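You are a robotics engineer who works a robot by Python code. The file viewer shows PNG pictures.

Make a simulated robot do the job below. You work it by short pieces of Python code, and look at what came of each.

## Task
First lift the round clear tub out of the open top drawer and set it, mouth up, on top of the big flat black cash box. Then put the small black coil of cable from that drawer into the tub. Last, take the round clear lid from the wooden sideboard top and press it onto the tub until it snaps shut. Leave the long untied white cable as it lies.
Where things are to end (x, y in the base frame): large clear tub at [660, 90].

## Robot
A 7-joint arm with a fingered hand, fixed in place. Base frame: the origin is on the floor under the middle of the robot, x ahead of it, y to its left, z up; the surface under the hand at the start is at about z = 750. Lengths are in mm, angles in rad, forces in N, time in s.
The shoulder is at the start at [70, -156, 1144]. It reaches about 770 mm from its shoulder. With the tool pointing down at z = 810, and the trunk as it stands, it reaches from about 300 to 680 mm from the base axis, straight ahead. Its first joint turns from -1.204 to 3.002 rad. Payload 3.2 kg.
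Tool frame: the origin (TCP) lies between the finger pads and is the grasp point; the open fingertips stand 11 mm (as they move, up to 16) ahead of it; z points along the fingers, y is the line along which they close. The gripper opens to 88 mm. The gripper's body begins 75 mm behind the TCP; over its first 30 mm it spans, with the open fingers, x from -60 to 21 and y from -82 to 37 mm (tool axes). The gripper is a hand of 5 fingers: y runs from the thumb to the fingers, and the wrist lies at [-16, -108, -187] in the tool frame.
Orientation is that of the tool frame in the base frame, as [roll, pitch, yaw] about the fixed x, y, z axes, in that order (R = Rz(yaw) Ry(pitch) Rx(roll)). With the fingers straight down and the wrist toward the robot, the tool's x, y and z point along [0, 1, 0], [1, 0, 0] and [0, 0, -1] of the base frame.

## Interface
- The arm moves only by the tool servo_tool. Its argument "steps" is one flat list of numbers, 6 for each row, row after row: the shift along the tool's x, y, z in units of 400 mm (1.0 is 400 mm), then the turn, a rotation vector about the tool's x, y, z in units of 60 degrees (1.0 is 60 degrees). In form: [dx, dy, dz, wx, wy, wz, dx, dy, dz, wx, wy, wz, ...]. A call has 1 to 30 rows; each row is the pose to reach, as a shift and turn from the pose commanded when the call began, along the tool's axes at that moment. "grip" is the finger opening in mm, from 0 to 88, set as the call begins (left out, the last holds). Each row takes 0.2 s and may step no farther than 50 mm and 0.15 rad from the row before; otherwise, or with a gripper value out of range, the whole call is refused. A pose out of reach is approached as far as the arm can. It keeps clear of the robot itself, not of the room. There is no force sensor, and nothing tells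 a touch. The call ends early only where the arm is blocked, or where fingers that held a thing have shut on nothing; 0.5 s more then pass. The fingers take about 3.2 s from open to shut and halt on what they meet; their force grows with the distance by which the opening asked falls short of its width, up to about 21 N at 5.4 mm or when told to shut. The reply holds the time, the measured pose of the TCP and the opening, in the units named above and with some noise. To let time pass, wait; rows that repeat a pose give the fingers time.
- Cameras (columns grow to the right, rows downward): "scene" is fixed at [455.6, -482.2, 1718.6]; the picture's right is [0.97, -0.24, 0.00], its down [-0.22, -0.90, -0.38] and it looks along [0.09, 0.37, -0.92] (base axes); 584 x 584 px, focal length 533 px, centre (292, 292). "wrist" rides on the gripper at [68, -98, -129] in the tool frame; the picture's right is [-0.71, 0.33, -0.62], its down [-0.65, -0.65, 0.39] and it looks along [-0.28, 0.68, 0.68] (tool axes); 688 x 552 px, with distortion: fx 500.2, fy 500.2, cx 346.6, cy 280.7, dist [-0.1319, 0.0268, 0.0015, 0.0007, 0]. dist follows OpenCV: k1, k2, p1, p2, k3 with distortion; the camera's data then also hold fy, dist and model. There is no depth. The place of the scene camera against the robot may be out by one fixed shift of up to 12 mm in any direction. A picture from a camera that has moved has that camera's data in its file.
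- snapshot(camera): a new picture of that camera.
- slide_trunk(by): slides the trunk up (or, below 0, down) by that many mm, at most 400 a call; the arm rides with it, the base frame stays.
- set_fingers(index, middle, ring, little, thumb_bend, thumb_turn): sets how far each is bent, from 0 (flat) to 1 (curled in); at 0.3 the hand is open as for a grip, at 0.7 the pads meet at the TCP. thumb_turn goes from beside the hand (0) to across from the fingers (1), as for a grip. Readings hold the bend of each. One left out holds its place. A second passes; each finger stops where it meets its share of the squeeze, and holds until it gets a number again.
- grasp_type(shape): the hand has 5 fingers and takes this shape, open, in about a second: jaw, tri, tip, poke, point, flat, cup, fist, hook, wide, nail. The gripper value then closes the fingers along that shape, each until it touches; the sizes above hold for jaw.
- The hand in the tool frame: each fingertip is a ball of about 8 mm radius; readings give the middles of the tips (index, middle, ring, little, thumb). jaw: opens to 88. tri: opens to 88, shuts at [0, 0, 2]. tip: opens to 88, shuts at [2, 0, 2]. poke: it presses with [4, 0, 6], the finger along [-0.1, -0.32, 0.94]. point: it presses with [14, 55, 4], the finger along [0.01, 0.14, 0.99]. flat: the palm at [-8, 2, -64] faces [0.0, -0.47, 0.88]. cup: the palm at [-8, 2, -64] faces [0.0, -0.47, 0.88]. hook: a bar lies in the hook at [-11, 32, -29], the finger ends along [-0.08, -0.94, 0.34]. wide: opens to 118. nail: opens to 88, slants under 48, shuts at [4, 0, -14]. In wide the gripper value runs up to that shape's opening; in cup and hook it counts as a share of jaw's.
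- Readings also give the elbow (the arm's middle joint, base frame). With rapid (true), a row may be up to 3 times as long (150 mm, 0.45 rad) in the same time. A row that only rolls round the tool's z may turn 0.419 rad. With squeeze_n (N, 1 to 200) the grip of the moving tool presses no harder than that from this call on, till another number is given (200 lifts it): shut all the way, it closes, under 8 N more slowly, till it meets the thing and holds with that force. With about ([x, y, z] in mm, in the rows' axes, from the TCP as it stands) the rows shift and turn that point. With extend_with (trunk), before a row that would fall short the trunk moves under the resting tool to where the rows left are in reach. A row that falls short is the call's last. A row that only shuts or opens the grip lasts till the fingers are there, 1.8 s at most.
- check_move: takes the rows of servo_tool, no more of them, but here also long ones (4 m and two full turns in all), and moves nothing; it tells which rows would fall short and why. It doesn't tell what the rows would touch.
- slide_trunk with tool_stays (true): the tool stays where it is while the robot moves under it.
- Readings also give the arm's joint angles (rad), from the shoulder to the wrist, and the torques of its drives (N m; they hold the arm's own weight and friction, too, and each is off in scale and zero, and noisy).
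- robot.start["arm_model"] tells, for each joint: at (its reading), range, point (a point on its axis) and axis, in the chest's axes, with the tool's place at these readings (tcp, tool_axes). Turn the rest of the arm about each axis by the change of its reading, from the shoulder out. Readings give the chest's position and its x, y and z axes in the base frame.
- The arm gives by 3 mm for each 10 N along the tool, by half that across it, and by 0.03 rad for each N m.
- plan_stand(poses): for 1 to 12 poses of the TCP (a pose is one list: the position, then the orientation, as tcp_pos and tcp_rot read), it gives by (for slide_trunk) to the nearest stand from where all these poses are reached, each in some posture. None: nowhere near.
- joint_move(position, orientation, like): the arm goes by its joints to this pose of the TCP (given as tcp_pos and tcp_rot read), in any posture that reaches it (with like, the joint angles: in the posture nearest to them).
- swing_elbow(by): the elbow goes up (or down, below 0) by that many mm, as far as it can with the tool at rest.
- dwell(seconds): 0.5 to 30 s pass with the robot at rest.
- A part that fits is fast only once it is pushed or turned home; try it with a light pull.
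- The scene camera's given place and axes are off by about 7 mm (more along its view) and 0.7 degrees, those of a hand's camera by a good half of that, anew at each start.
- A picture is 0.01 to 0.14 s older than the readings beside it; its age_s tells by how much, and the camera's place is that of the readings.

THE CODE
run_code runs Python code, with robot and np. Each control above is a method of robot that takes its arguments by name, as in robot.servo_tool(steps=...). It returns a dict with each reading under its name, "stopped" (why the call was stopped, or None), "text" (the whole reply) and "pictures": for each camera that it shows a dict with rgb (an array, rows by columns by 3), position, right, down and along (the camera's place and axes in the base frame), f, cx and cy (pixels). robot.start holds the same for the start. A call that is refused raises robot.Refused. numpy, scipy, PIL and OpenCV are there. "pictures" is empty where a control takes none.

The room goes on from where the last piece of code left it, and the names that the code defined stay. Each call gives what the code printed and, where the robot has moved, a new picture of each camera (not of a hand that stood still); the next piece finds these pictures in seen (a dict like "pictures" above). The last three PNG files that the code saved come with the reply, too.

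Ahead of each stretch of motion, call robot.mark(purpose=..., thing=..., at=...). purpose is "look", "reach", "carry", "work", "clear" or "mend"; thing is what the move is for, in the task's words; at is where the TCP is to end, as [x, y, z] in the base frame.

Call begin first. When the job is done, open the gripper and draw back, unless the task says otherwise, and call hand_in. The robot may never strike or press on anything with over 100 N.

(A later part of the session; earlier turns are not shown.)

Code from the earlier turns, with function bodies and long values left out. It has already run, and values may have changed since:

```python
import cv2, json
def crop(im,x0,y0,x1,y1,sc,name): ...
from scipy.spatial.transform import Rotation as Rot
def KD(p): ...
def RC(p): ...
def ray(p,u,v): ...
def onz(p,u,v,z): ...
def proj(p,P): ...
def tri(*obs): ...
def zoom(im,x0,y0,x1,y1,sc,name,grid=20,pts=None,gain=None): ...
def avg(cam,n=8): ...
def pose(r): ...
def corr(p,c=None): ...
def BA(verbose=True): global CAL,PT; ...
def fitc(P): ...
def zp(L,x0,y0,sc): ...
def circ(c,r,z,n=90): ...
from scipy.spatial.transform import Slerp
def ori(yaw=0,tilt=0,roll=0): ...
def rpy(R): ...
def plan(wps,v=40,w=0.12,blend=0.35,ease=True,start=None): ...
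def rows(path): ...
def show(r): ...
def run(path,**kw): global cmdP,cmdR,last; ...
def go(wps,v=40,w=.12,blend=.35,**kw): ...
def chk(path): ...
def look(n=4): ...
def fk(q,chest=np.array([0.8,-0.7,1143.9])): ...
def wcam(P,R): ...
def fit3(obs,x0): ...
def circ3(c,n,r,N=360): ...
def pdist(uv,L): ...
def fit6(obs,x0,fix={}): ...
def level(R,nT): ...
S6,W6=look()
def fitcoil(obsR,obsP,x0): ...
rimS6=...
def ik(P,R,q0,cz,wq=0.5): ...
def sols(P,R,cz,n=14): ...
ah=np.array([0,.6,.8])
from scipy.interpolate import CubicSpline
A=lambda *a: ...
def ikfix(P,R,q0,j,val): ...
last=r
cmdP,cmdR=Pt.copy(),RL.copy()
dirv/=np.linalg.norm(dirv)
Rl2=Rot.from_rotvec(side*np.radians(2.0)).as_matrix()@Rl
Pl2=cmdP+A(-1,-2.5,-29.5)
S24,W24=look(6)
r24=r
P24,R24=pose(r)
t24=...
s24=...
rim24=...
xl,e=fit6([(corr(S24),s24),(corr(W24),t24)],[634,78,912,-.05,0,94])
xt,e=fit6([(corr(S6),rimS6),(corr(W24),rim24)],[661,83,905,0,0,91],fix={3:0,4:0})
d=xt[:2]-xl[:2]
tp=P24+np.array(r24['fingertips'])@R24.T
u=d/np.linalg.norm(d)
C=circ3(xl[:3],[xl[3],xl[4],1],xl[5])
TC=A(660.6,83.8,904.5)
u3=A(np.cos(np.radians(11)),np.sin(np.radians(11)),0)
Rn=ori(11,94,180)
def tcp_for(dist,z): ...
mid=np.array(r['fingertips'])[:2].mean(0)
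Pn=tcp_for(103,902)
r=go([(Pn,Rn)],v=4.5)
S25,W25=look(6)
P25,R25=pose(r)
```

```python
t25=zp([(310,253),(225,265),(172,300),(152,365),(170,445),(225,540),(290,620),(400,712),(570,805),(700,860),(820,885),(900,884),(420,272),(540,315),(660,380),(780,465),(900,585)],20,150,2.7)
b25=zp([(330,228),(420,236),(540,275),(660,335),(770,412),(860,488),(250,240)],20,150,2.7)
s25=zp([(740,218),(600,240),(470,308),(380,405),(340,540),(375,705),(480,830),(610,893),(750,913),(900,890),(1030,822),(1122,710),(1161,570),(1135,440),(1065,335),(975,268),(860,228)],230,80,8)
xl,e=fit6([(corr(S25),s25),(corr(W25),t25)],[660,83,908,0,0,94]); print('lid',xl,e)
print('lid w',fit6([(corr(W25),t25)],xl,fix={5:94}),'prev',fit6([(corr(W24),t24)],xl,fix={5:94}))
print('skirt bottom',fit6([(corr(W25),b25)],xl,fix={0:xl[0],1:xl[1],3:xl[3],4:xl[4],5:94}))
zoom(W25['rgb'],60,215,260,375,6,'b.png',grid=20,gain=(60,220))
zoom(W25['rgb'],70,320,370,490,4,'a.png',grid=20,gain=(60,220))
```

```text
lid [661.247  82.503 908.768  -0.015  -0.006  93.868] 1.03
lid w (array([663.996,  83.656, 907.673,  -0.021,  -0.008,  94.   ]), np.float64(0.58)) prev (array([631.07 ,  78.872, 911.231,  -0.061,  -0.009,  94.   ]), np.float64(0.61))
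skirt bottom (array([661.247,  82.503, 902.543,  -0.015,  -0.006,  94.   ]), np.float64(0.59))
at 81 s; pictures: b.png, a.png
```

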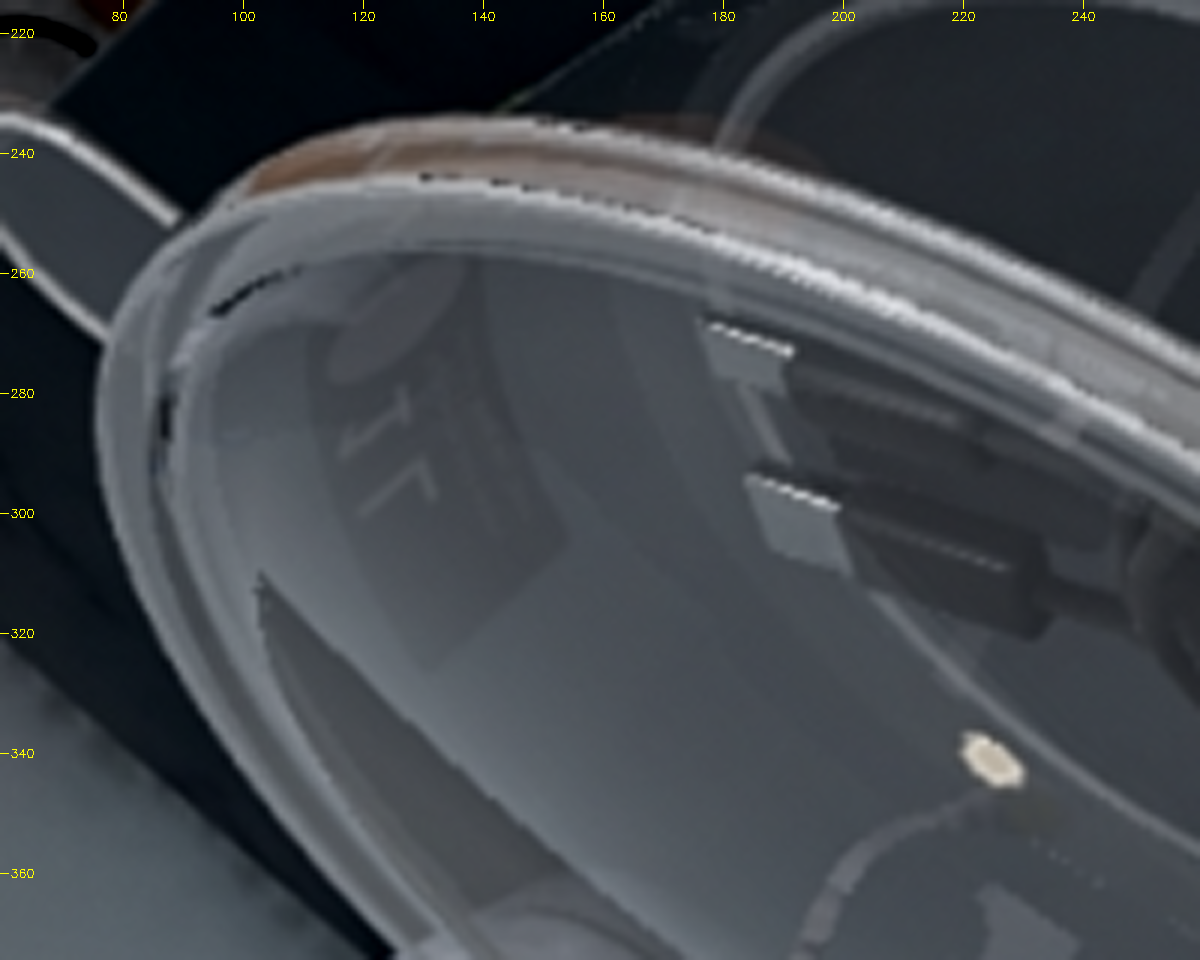

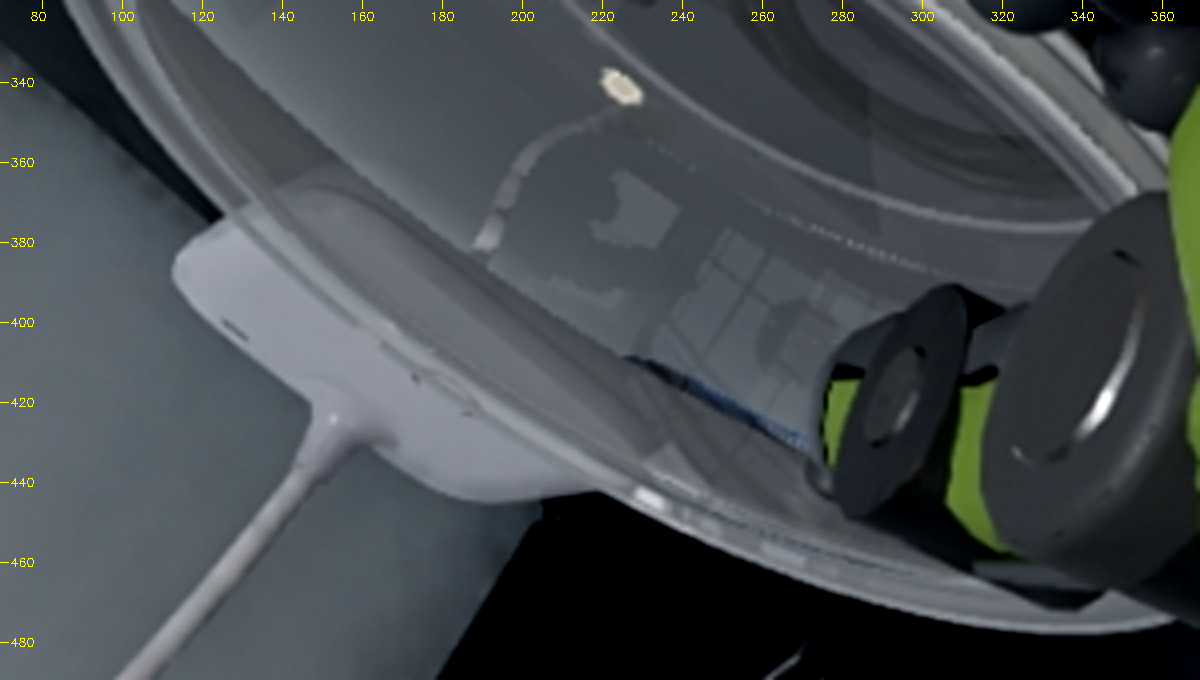

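```python
S25b=avg('scene',16)
Rpr=ori(12,3)
Ra=cmdR.copy(); Rb=Rpr@Rot.from_rotvec(np.pi*ah).as_matrix()
sl=Slerp([0,1],Rot.from_matrix(np.array([Ra,Rb])))
Ph=A(660.5,83.3,930)
Pb=cmdP-14*u3+[0,0,2]
cs=CubicSpline([0,.15,.4,.7,.88,1],np.array([Pb,Pb+[-2,0,38],[585,68,985],[642,80,972],Ph+[-2,0,20],Ph]),bc_type='natural')
n=26; wt=np.ones(n); wt[0]=wt[-1]=.5; ss=np.minimum(np.cumsum(wt)/wt.sum(),1)
path=[(cmdP-6*u3,Ra),(Pb,Ra)]+[(cs(s),sl(s).as_matrix()@Rot.from_rotvec(-np.pi*s*ah).as_matrix()) for s in ss]
pp=[(cmdP,cmdR)]+path
print(max(np.linalg.norm(a[0]-b[0]) for a,b in zip(pp,pp[1:])),max(Rot.from_matrix(a[1].T@b[1]).magnitude() for a,b in zip(pp,pp[1:])))
hp=np.array([[10,30,10],[-10,30,10],[0,-30,10],[-55,30,-28],[-55,0,-28],[-61,37,-70],[20,42,-50],[-20,42,-50]])
q=np.array(last['joint angles'])
for P,R in path[1::2]:
    q,e,pts=ik(P,R,q,1143.5); H=P+hp@R.T; over=np.linalg.norm(H[:,:2]-TC[:2],axis=1)<104
    print(P.round(),q.round(2),round(e,1),'lowest over lid',H[over,2].min().round() if over.any() else None)
chk(path)
```

```text
11.138307052021872 0.12670265625330765
[541.  61. 925.] [0.9  0.49 1.81 1.93 0.06 1.28 1.25] 0.0 lowest over lid None
[539.  60. 942.] [0.98 0.53 1.78 1.98 0.15 1.31 1.07] 0.0 lowest over lid None
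[539.  61. 961.] [1.08 0.57 1.76 2.02 0.26 1.33 0.83] 0.0 lowest over lid None
[547.  62. 974.] [1.17 0.59 1.74 2.   0.37 1.31 0.57] 0.0 lowest over lid 953.0
[562.  64. 982.] [1.27 0.59 1.71 1.94 0.48 1.27 0.3 ] 0.0 lowest over lid 951.0
[580.  67. 985.] [1.35 0.57 1.67 1.85 0.58 1.21 0.01] 0.0 lowest over lid 956.0
[598.  71. 985.] [ 1.42  0.54  1.64  1.74  0.67  1.16 -0.28] 0.0 lowest over lid 959.0
[615.  74. 983.] [ 1.48  0.49  1.6   1.62  0.76  1.1  -0.58] 0.0 lowest over lid 949.0
[630.  77. 978.] [ 1.52  0.43  1.56  1.49  0.85  1.05 -0.89] 0.0 lowest over lid 955.0
[642.  80. 972.] [ 1.56  0.36  1.53  1.35  0.93  1.01 -1.21] 0.0 lowest over lid 955.0
[651.  82. 964.] [ 1.57  0.29  1.5   1.22  1.01  0.98 -1.53] 0.0 lowest over lid 950.0
[658.  83. 953.] [ 1.58  0.22  1.48  1.09  1.08  0.95 -1.84] 0.0 lowest over lid 942.0
[660.  83. 940.] [ 1.57  0.15  1.47  0.99  1.13  0.93 -2.14] 0.0 lowest over lid 929.0
[660.  83. 930.] [ 1.56  0.11  1.45  0.91  1.17  0.92 -2.37] 0.0 lowest over lid 918.0
would fall short: row 28 (row 28: joint 3, 7 at its end (1 is at the shoulder); short by 1.0 mm and 0.559 rad; another posture of the arm reaches the last pose; with extend_with the robot looks for a place from which the rows are in reach)
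fingertips at the last pose, as now bent (base frame): [[679.0, 97.0, 928.0], [685.0, 79.0, 928.0], [659.0, 54.0, 977.0], [660.0, 40.0, 982.0], [636.0, 78.0, 927.0]]
at 81 s; pictures: scene, wrist
```

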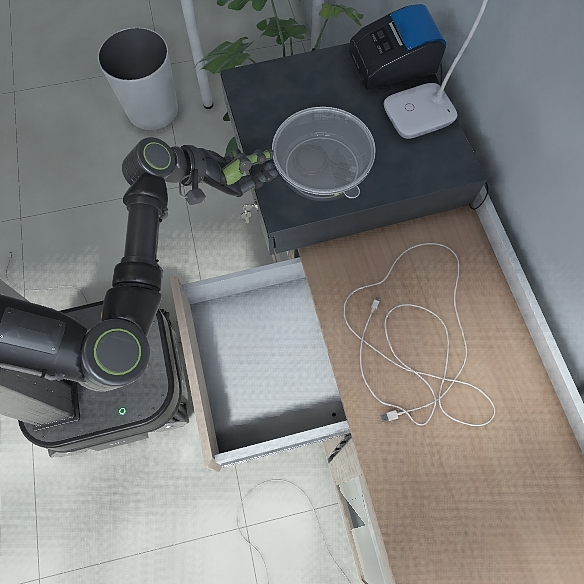

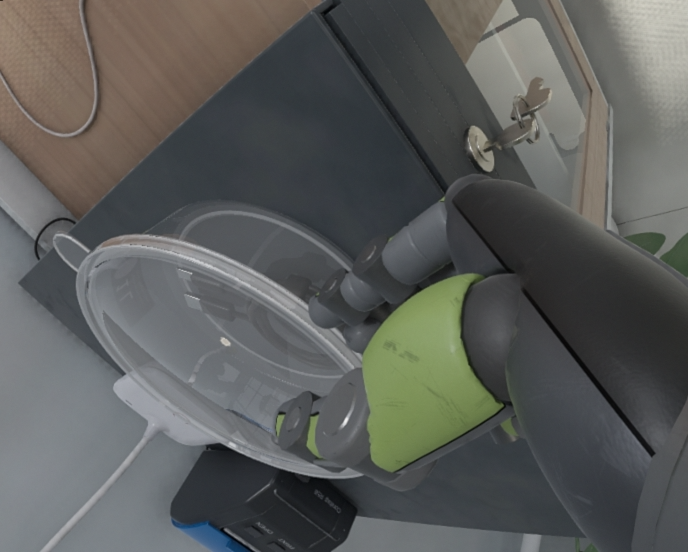

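```python
print(np.array(rows(path)).reshape(-1,6)[-4:])
def rows(path):
    st=[];prev=np.zeros(3)
    for P,R in path:
        w=Rot.from_matrix(cmdR.T@R).as_rotvec(); a=np.linalg.norm(w)
        if a>2.5:
            w2=w*(1-2*np.pi/a)
            if np.linalg.norm(w2-prev)<np.linalg.norm(w-prev): w=w2
        prev=w
        st+=list(cmdR.T@(P-cmdP)/400)+list(w/np.radians(60))
    return [float(x) for x in st]
print(np.array(rows(path)).reshape(-1,6)[-4:])
chk(path)
```

```text
[[ 0.    -0.04   0.269 -0.042 -1.907 -1.929]
 [ 0.001 -0.024  0.27  -0.02  -2.003 -2.002]
 [ 0.001 -0.007  0.269  0.005 -2.099 -2.075]
 [ 0.001  0.002  0.269 -0.02   2.132  2.095]]
[[ 0.    -0.04   0.269 -0.042 -1.907 -1.929]
 [ 0.001 -0.024  0.27  -0.02  -2.003 -2.002]
 [ 0.001 -0.007  0.269  0.005 -2.099 -2.075]
 [ 0.001  0.002  0.269  0.02  -2.148 -2.11 ]]
every row is in reach
fingertips at the last pose, as now bent (base frame): [[679.0, 97.0, 928.0], [685.0, 79.0, 928.0], [659.0, 54.0, 977.0], [660.0, 40.0, 982.0], [636.0, 78.0, 927.0]]
at 81 s; pictures: scene, wrist
```

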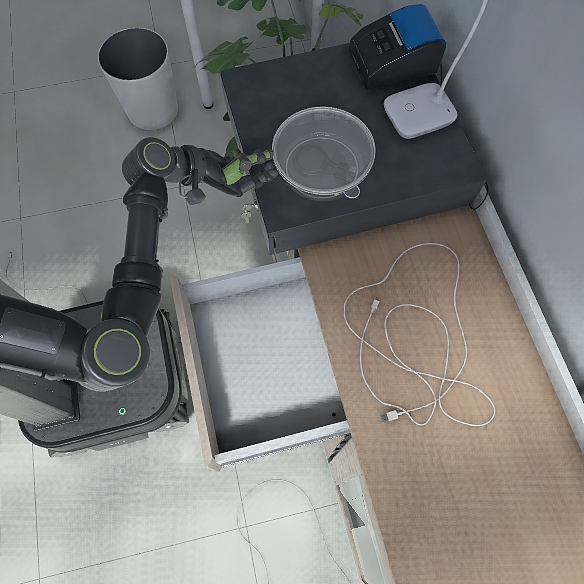

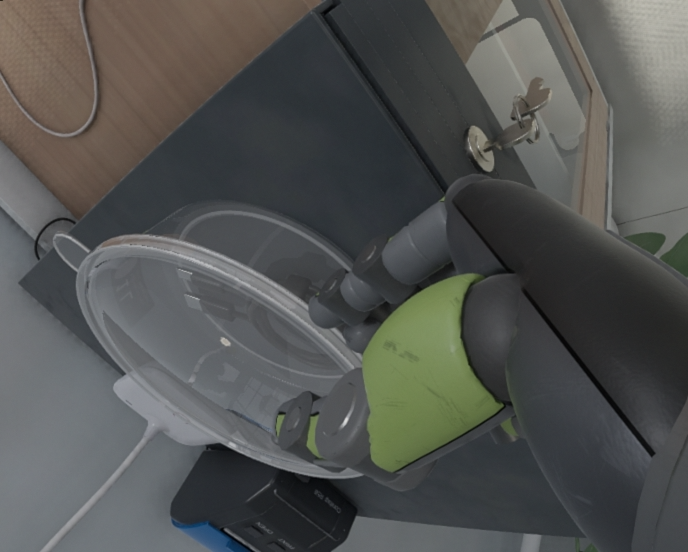

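```python
robot.mark(purpose="reach",thing="round clear lid",at=Ph.tolist())
r=run(path,grip=0,squeeze_n=200)
S26,W26=look(6); r26=r; P26,R26=pose(r)
print(P26+np.array(r['fingertips'])@R26.T)
zoom(W26['rgb'],40,160,480,552,2.7,'b.png',grid=20,gain=(20,200),pts=[proj(corr(W26),circ(TC,94,908.5))])
zoom(S26['rgb'],230,80,390,220,8,'c.png',grid=10,gain=(20,200),pts=[rimS6])
```

```text
t 87.0 stopped None P [661.   84.1 929.3] err [ 0.5  0.8 -0.7] rot err [ 0.005 -0.    -0.002] open 0.0
 q [1.58, 0.106, 1.414, 0.923, 1.19, 0.902, -2.342] tau [15.94, -0.29, 4.91, -1.01, -0.37, -0.68, 0.01] elbow [317.6, -154.9, 1144.0] chest 1144.7
 tips [[10.2, 5.5, 0.3], [-10.9, 6.8, 3.1], [-28.5, -4.7, -52.0], [-41.9, -6.0, -57.4], [-0.7, -4.8, 0.3]] [0.71, 0.7, 0.99, 1.0, 0.76, 1.0]
[[664.292  95.215 929.346]
 [670.047  74.878 926.514]
 [659.597  54.419 980.83 ]
 [660.806  40.953 986.086]
 [656.469  82.435 928.74 ]]
at 87 s; pictures: scene, wrist, b.png, c.png
```

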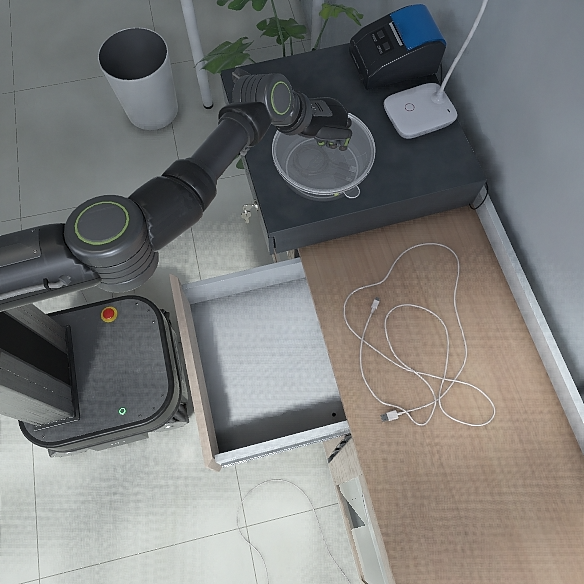

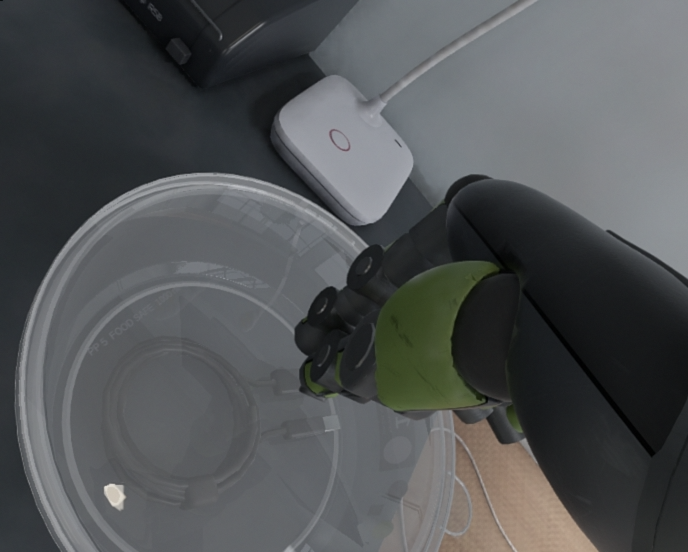

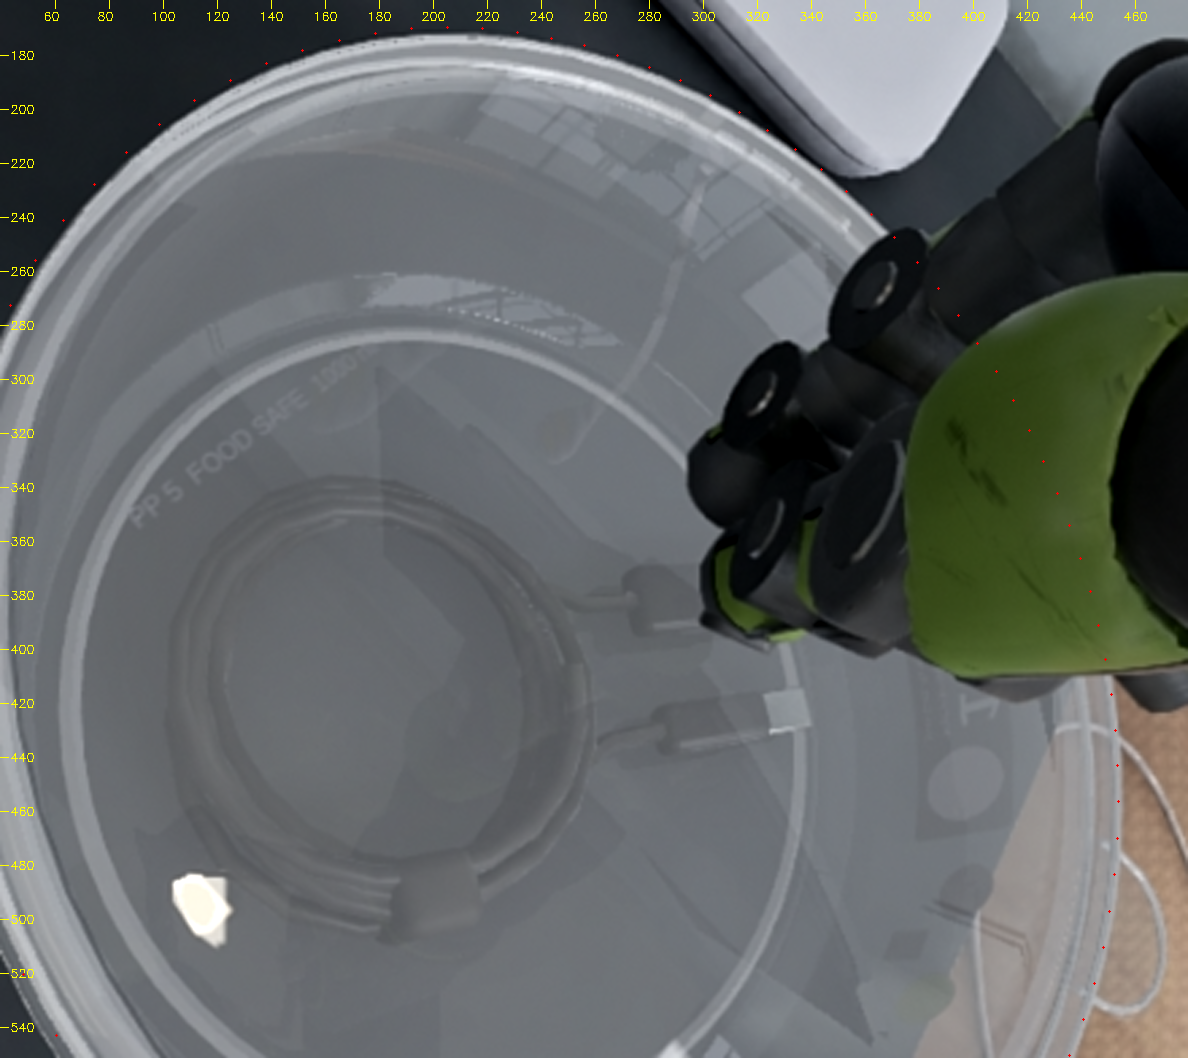

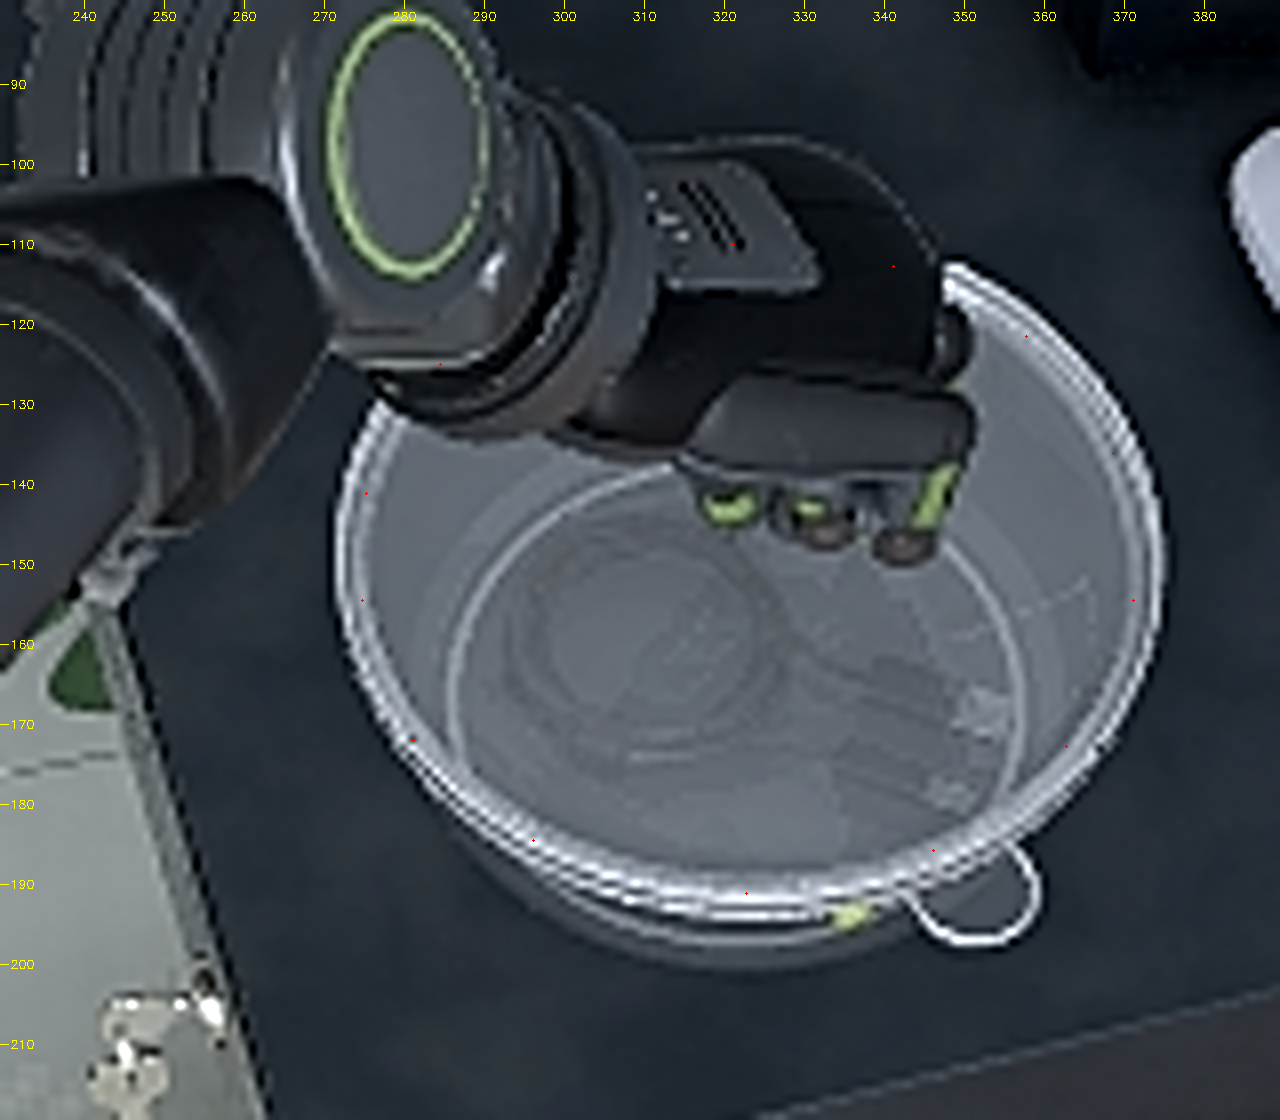

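```python
def force(r,r0):
    q=np.array(r['joint angles']);p,R,pts,ax=fk(q,np.array(r['chest position']))
    J=np.array([np.cross(ax[i],(p+R@[0,0,10]-pts[i])/1000) for i in range(7)])
    dt=np.array(r['joint torques'])-np.array(r0['joint torques'])
    return -np.linalg.lstsq(J,dt,rcond=None)[0]
def shift(a,b,box):
    x0,y0,x1,y1=box
    A_=cv2.cvtColor(a['rgb'].astype(np.float32),cv2.COLOR_RGB2GRAY)[y0:y1,x0:x1];B_=cv2.cvtColor(b['rgb'].astype(np.float32),cv2.COLOR_RGB2GRAY)[y0-4:y1+4,x0-4:x1+4]
    A_=cv2.resize(A_,None,fx=10,fy=10,interpolation=cv2.INTER_CUBIC);B_=cv2.resize(B_,None,fx=10,fy=10,interpolation=cv2.INTER_CUBIC)
    m=cv2.matchTemplate(B_,A_,cv2.TM_CCOEFF_NORMED);_,v,_,l=cv2.minMaxLoc(m); return (l[0]-40)/10,(l[1]-40)/10,round(v,2)
Pq=A(658,85,909)
robot.mark(purpose="work",thing="round clear lid",at=Pq.tolist())
r=go([([658,85,921],Rpr),(Pq,Rpr)],v=3)
print('F',force(r,r26))
S27,W27=look(8); r27=r; P27,R27=pose(r)
print(P27+np.array(r['fingertips'])@R27.T)
print('tab',shift(S25b,S27,(344,190,363,201)),'foot',shift(S25b,S27,(283,160,292,175)))
zoom(W27['rgb'],0,130,500,552,2.4,'b.png',grid=20,gain=(20,200))
zoom(S27['rgb'],230,80,390,220,8,'c.png',grid=10,gain=(20,200),pts=[rimS6])
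```

```text
t 89.4 stopped None P [659.6  82.6 917.9] err [ 1.6 -2.4  8.9] rot err [-0.002 -0.012 -0.004] open 0.0
 q [1.559, 0.098, 1.393, 0.913, 1.169, 0.874, -2.325] tau [7.93, -1.55, 1.8, 0.58, 0.75, 0.46, 0.08] elbow [319.3, -152.0, 1139.4] chest 1146.4
 tips [[10.3, 2.5, -0.8], [-7.6, 5.2, 1.8], [-28.2, -3.2, -55.6], [-42.4, -4.8, -60.7], [-1.4, -1.3, -0.1]] [0.72, 0.71, 1.0, 1.0, 0.7, 1.0]
F [ 1.956 -1.448 12.497]
[[659.893  93.186 918.816]
 [666.342  76.235 916.465]
 [658.715  53.838 973.297]
 [659.724  39.564 978.341]
 [658.609  80.964 917.923]]
tab (-0.6, 0.3, 0.87) foot (-0.4, 0.1, 0.91)
at 89 s; pictures: scene, wrist, b.png, c.png
```

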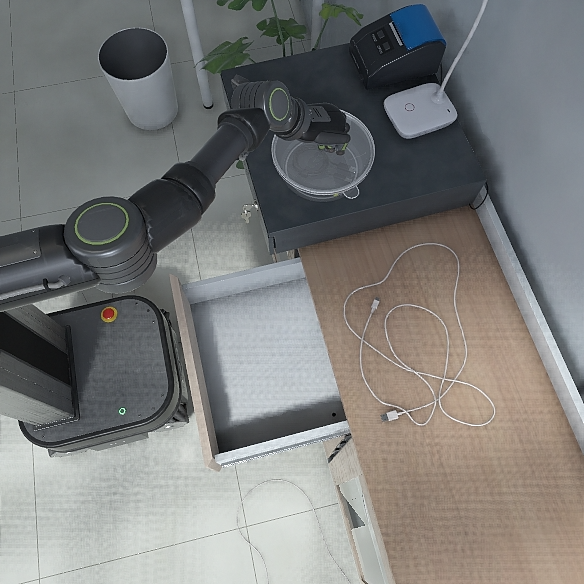

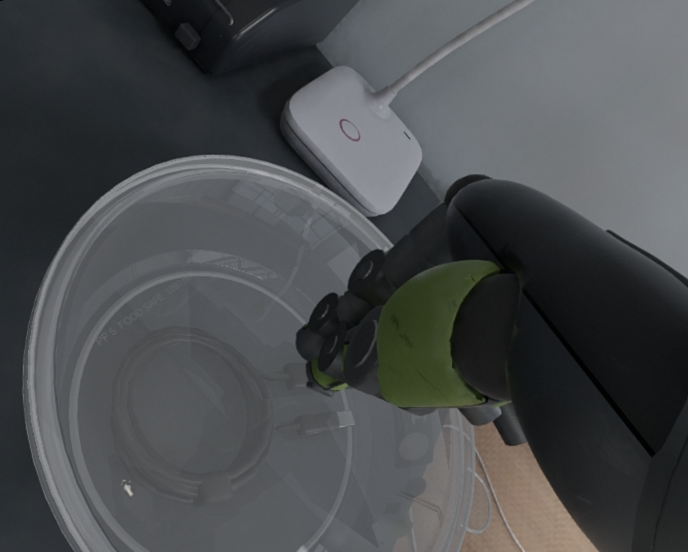

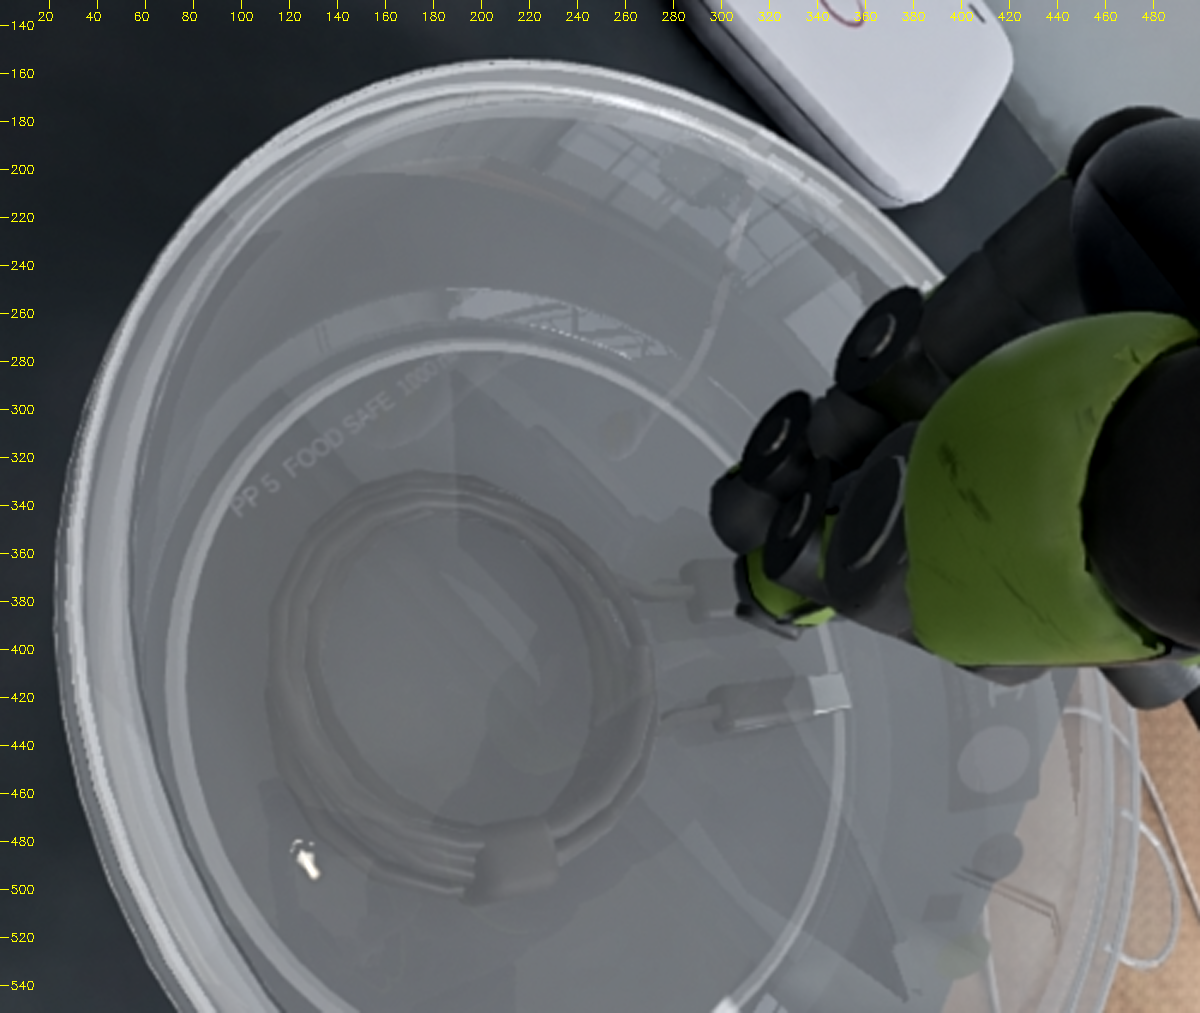

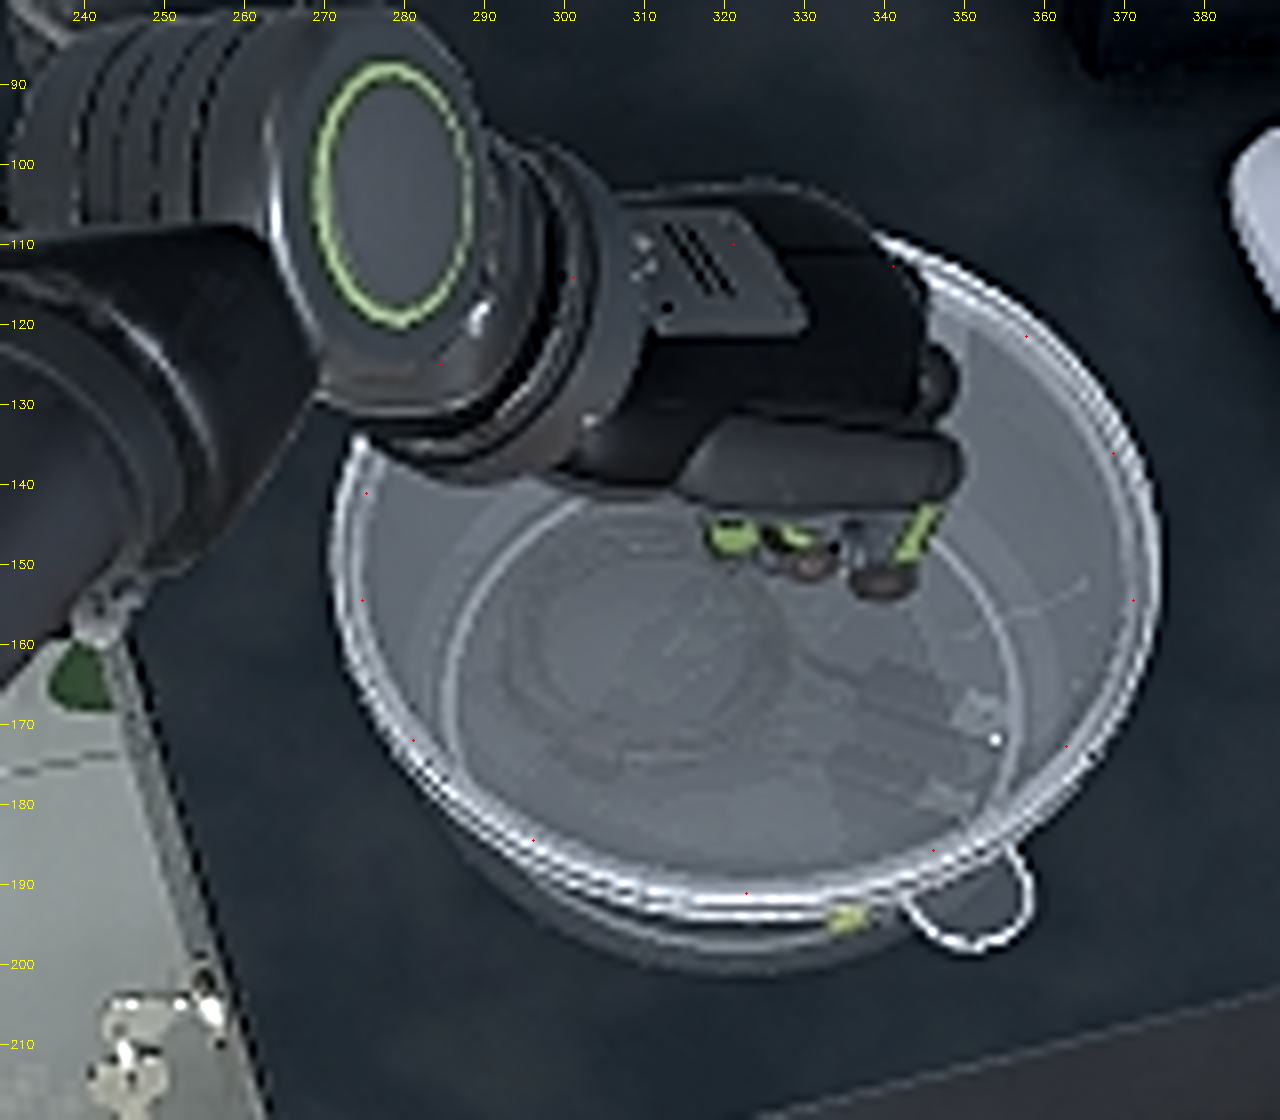

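```python
Pq=A(657.5,86.5,899)
robot.mark(purpose="work",thing="round clear lid",at=Pq.tolist())
r=go([(Pq,Rpr)],v=3)
print('F',force(r,r26))
S28,W28=look(8); r28=r; P28,R28=pose(r)
print(P28+np.array(r['fingertips'])@R28.T)
print('tab',shift(S25b,S28,(344,190,363,201)),'foot',shift(S25b,S28,(283,160,292,175)))
zoom(W28['rgb'],0,130,500,552,2.4,'b.png',grid=20,gain=(20,200))
zoom(S28['rgb'],230,80,390,220,8,'c.png',grid=10,gain=(20,200),pts=[rimS6])
```

```text
t 90.9 stopped None P [659.5  86.1 915.3] err [ 2.  -0.4 16.3] rot err [ 0.004 -0.017 -0.002] open 0.0
 q [1.55, 0.086, 1.389, 0.897, 1.162, 0.859, -2.32] tau [0.55, -1.49, -1.57, 1.09, 1.38, 1.76, -0.13] elbow [319.0, -148.7, 1135.5] chest 1146.4
 tips [[12.4, 2.4, -0.5], [-11.5, 1.0, -0.4], [-28.2, -3.2, -55.6], [-42.4, -4.8, -60.7], [1.5, 5.6, -1.5]] [0.72, 0.73, 1.0, 1.0, 0.75, 1.0]
F [ 2.134 -1.295 24.684]
[[659.258  98.72  915.966]
 [662.815  75.045 915.769]
 [658.394  57.051 970.543]
 [659.406  42.754 975.519]
 [664.556  88.696 917.186]]
tab (-1.8, 1.2, 0.93) foot (-1.2, 1.0, 0.93)
at 91 s; pictures: scene, wrist, b.png, c.png
```

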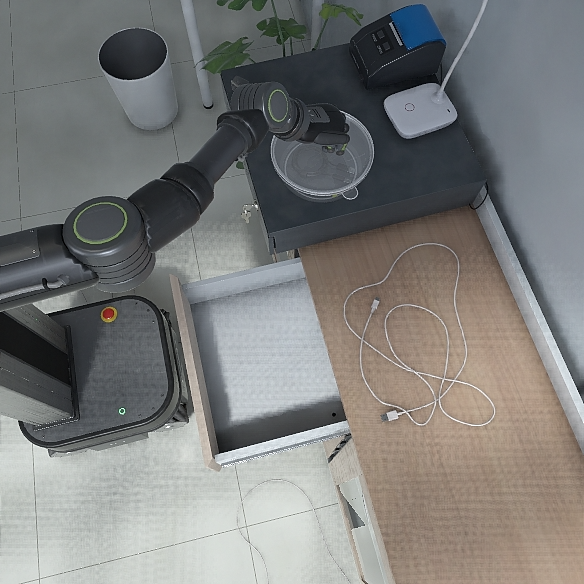

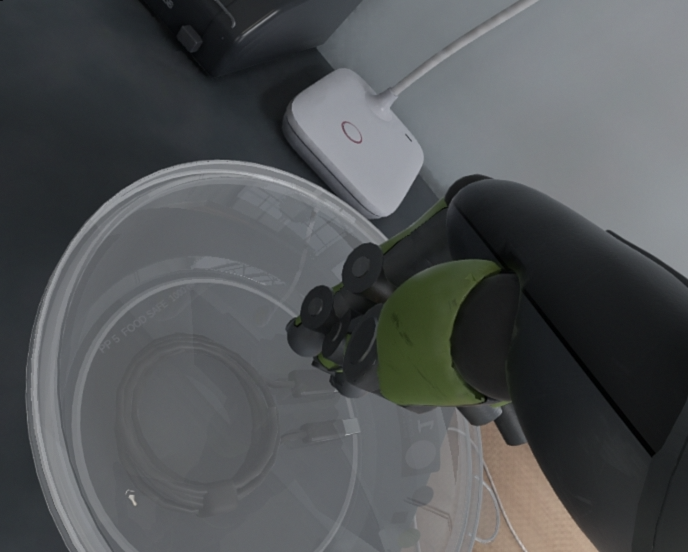

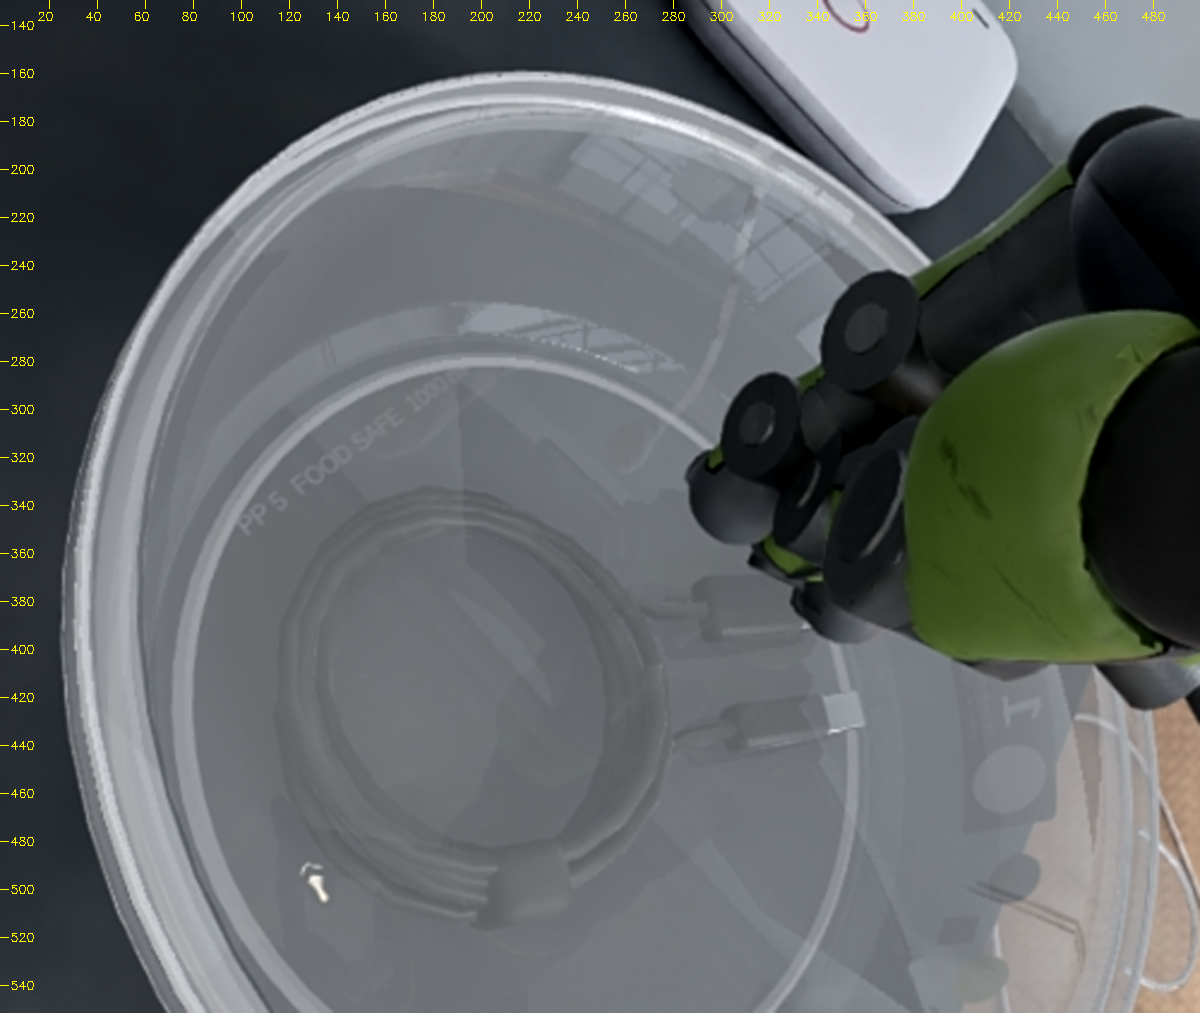

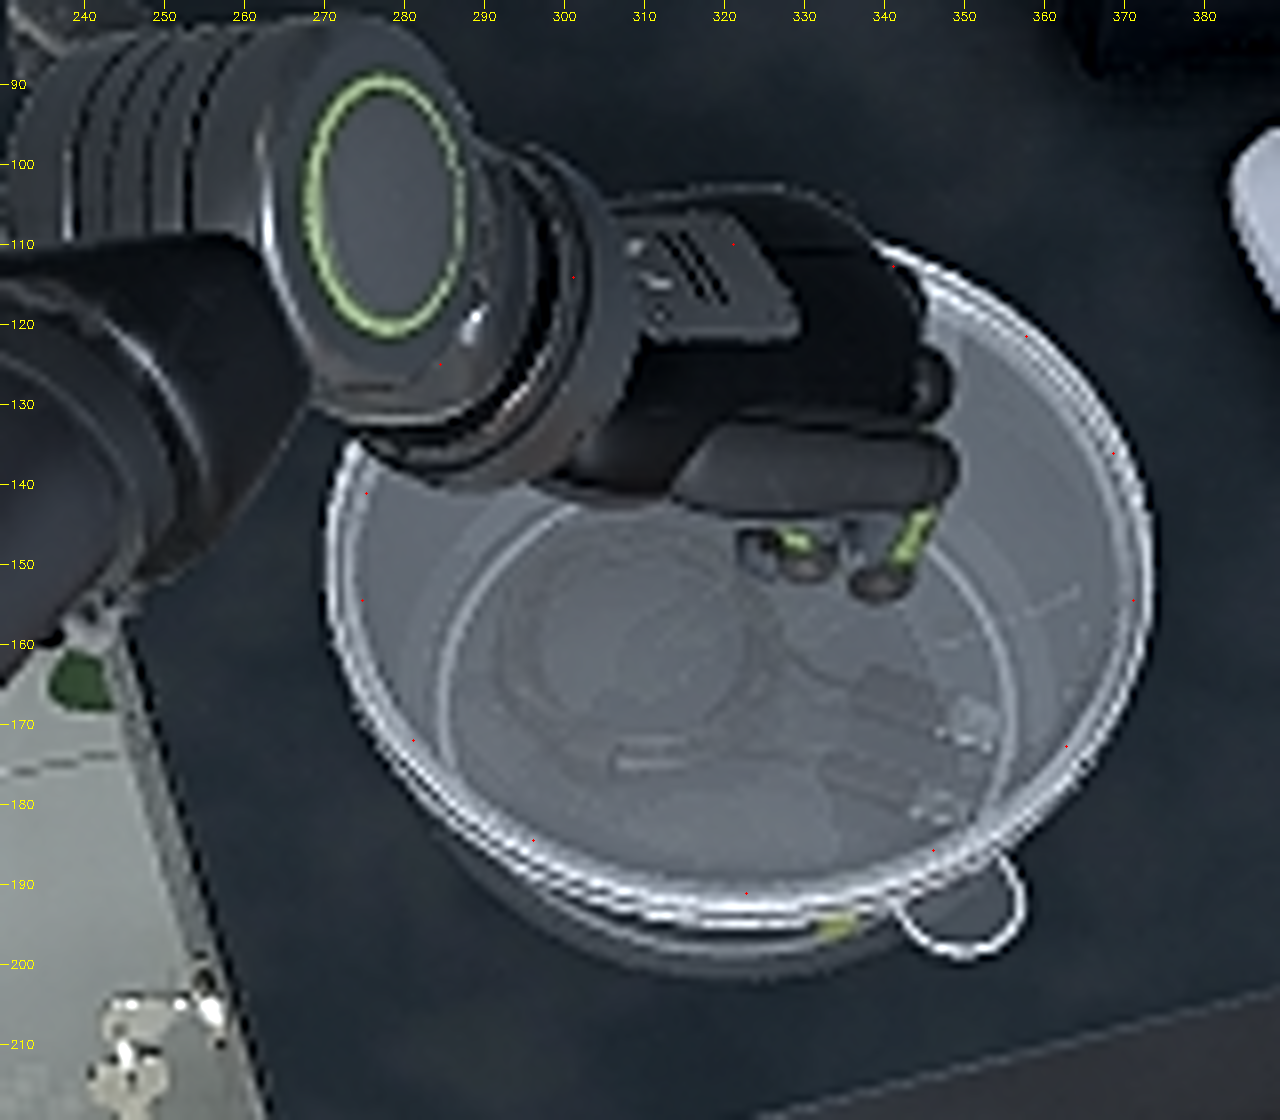

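```python
Pq=A(658,87,887)
robot.mark(purpose="work",thing="round clear lid",at=Pq.tolist())
r=go([(Pq,Rpr)],v=3)
print('F',force(r,r26))
S29,W29=look(8); r29=r; P29,R29=pose(r)
print(P29+np.array(r['fingertips'])@R29.T)
print('tab',shift(S28,S29,(342,191,361,202)),'foot',shift(S28,S29,(282,160,292,175)))
zoom(W29['rgb'],0,130,500,552,2.4,'b.png',grid=20,gain=(20,200))
zoom(S29['rgb'],230,80,390,220,8,'c.png',grid=10,gain=(20,200),pts=[rimS6])
```

```text
t 92.3 stopped None P [660.2  86.  914.4] err [ 2.2 -1.  27.4] rot err [ 0.009 -0.029 -0.   ] open 0.0
 q [1.543, 0.079, 1.386, 0.883, 1.159, 0.843, -2.321] tau [-8.94, -1.9, -5.47, 2.31, 2.09, 2.67, -0.29] elbow [319.2, -149.3, 1134.3] chest 1147.0
 tips [[12.4, 2.4, -0.5], [-11.5, 1.0, -0.4], [-28.2, -3.2, -55.6], [-42.4, -4.8, -60.7], [0.1, 4.7, -0.9]] [0.72, 0.74, 1.0, 1.0, 0.7, 1.0]
clock: 92.3
tcp_pos: [660.2, 86.0, 914.4]
tcp_rot: [3.059, -0.003, 1.78]
opening: 0.0
shape: tri
bend: [0.72, 0.74, 1.0, 1.0, 0.7, 1.0]
fingertips: [[12.4, 2.4, -0.5], [-11.5, 1.0, -0.4], [-28.2, -3.2, -55.6], [-42.4, -4.8, -60.7], [0.1, 4.7, -0.9]]
joint angles: [1.543, 0.079, 1.386, 0.883, 1.159, 0.843, -2.321]
joint torques: [-8.94, -1.9, -5.47, 2.31, 2.09, 2.67, -0.29]
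elbow: [319.2, -149.3, 1134.3]
joints allow a turn about the tool's z of: [0.524, -0.349]
trunk travel left (down, up): [-769.0, 71.0]
chest position: [-6.1, -3.1, 1147.0]
chest axes: [[1.0, -0.0001, 0.0052], [0.0001, 1.0, 0.0017], [-0.0052, -0.0017, 1.0]]
F [ 0.099 -3.384 41.142]
[[659.925  98.616 915.133]
 [663.531  74.949 914.847]
 [658.484  56.638 969.462]
 [659.465  42.315 974.37 ]
 [664.689  87.051 915.685]]
tab (0.0, 0.0, 0.99) foot (0.0, 0.0, 0.99)
at 92 s; pictures: scene, wrist, b.png, c.png
```

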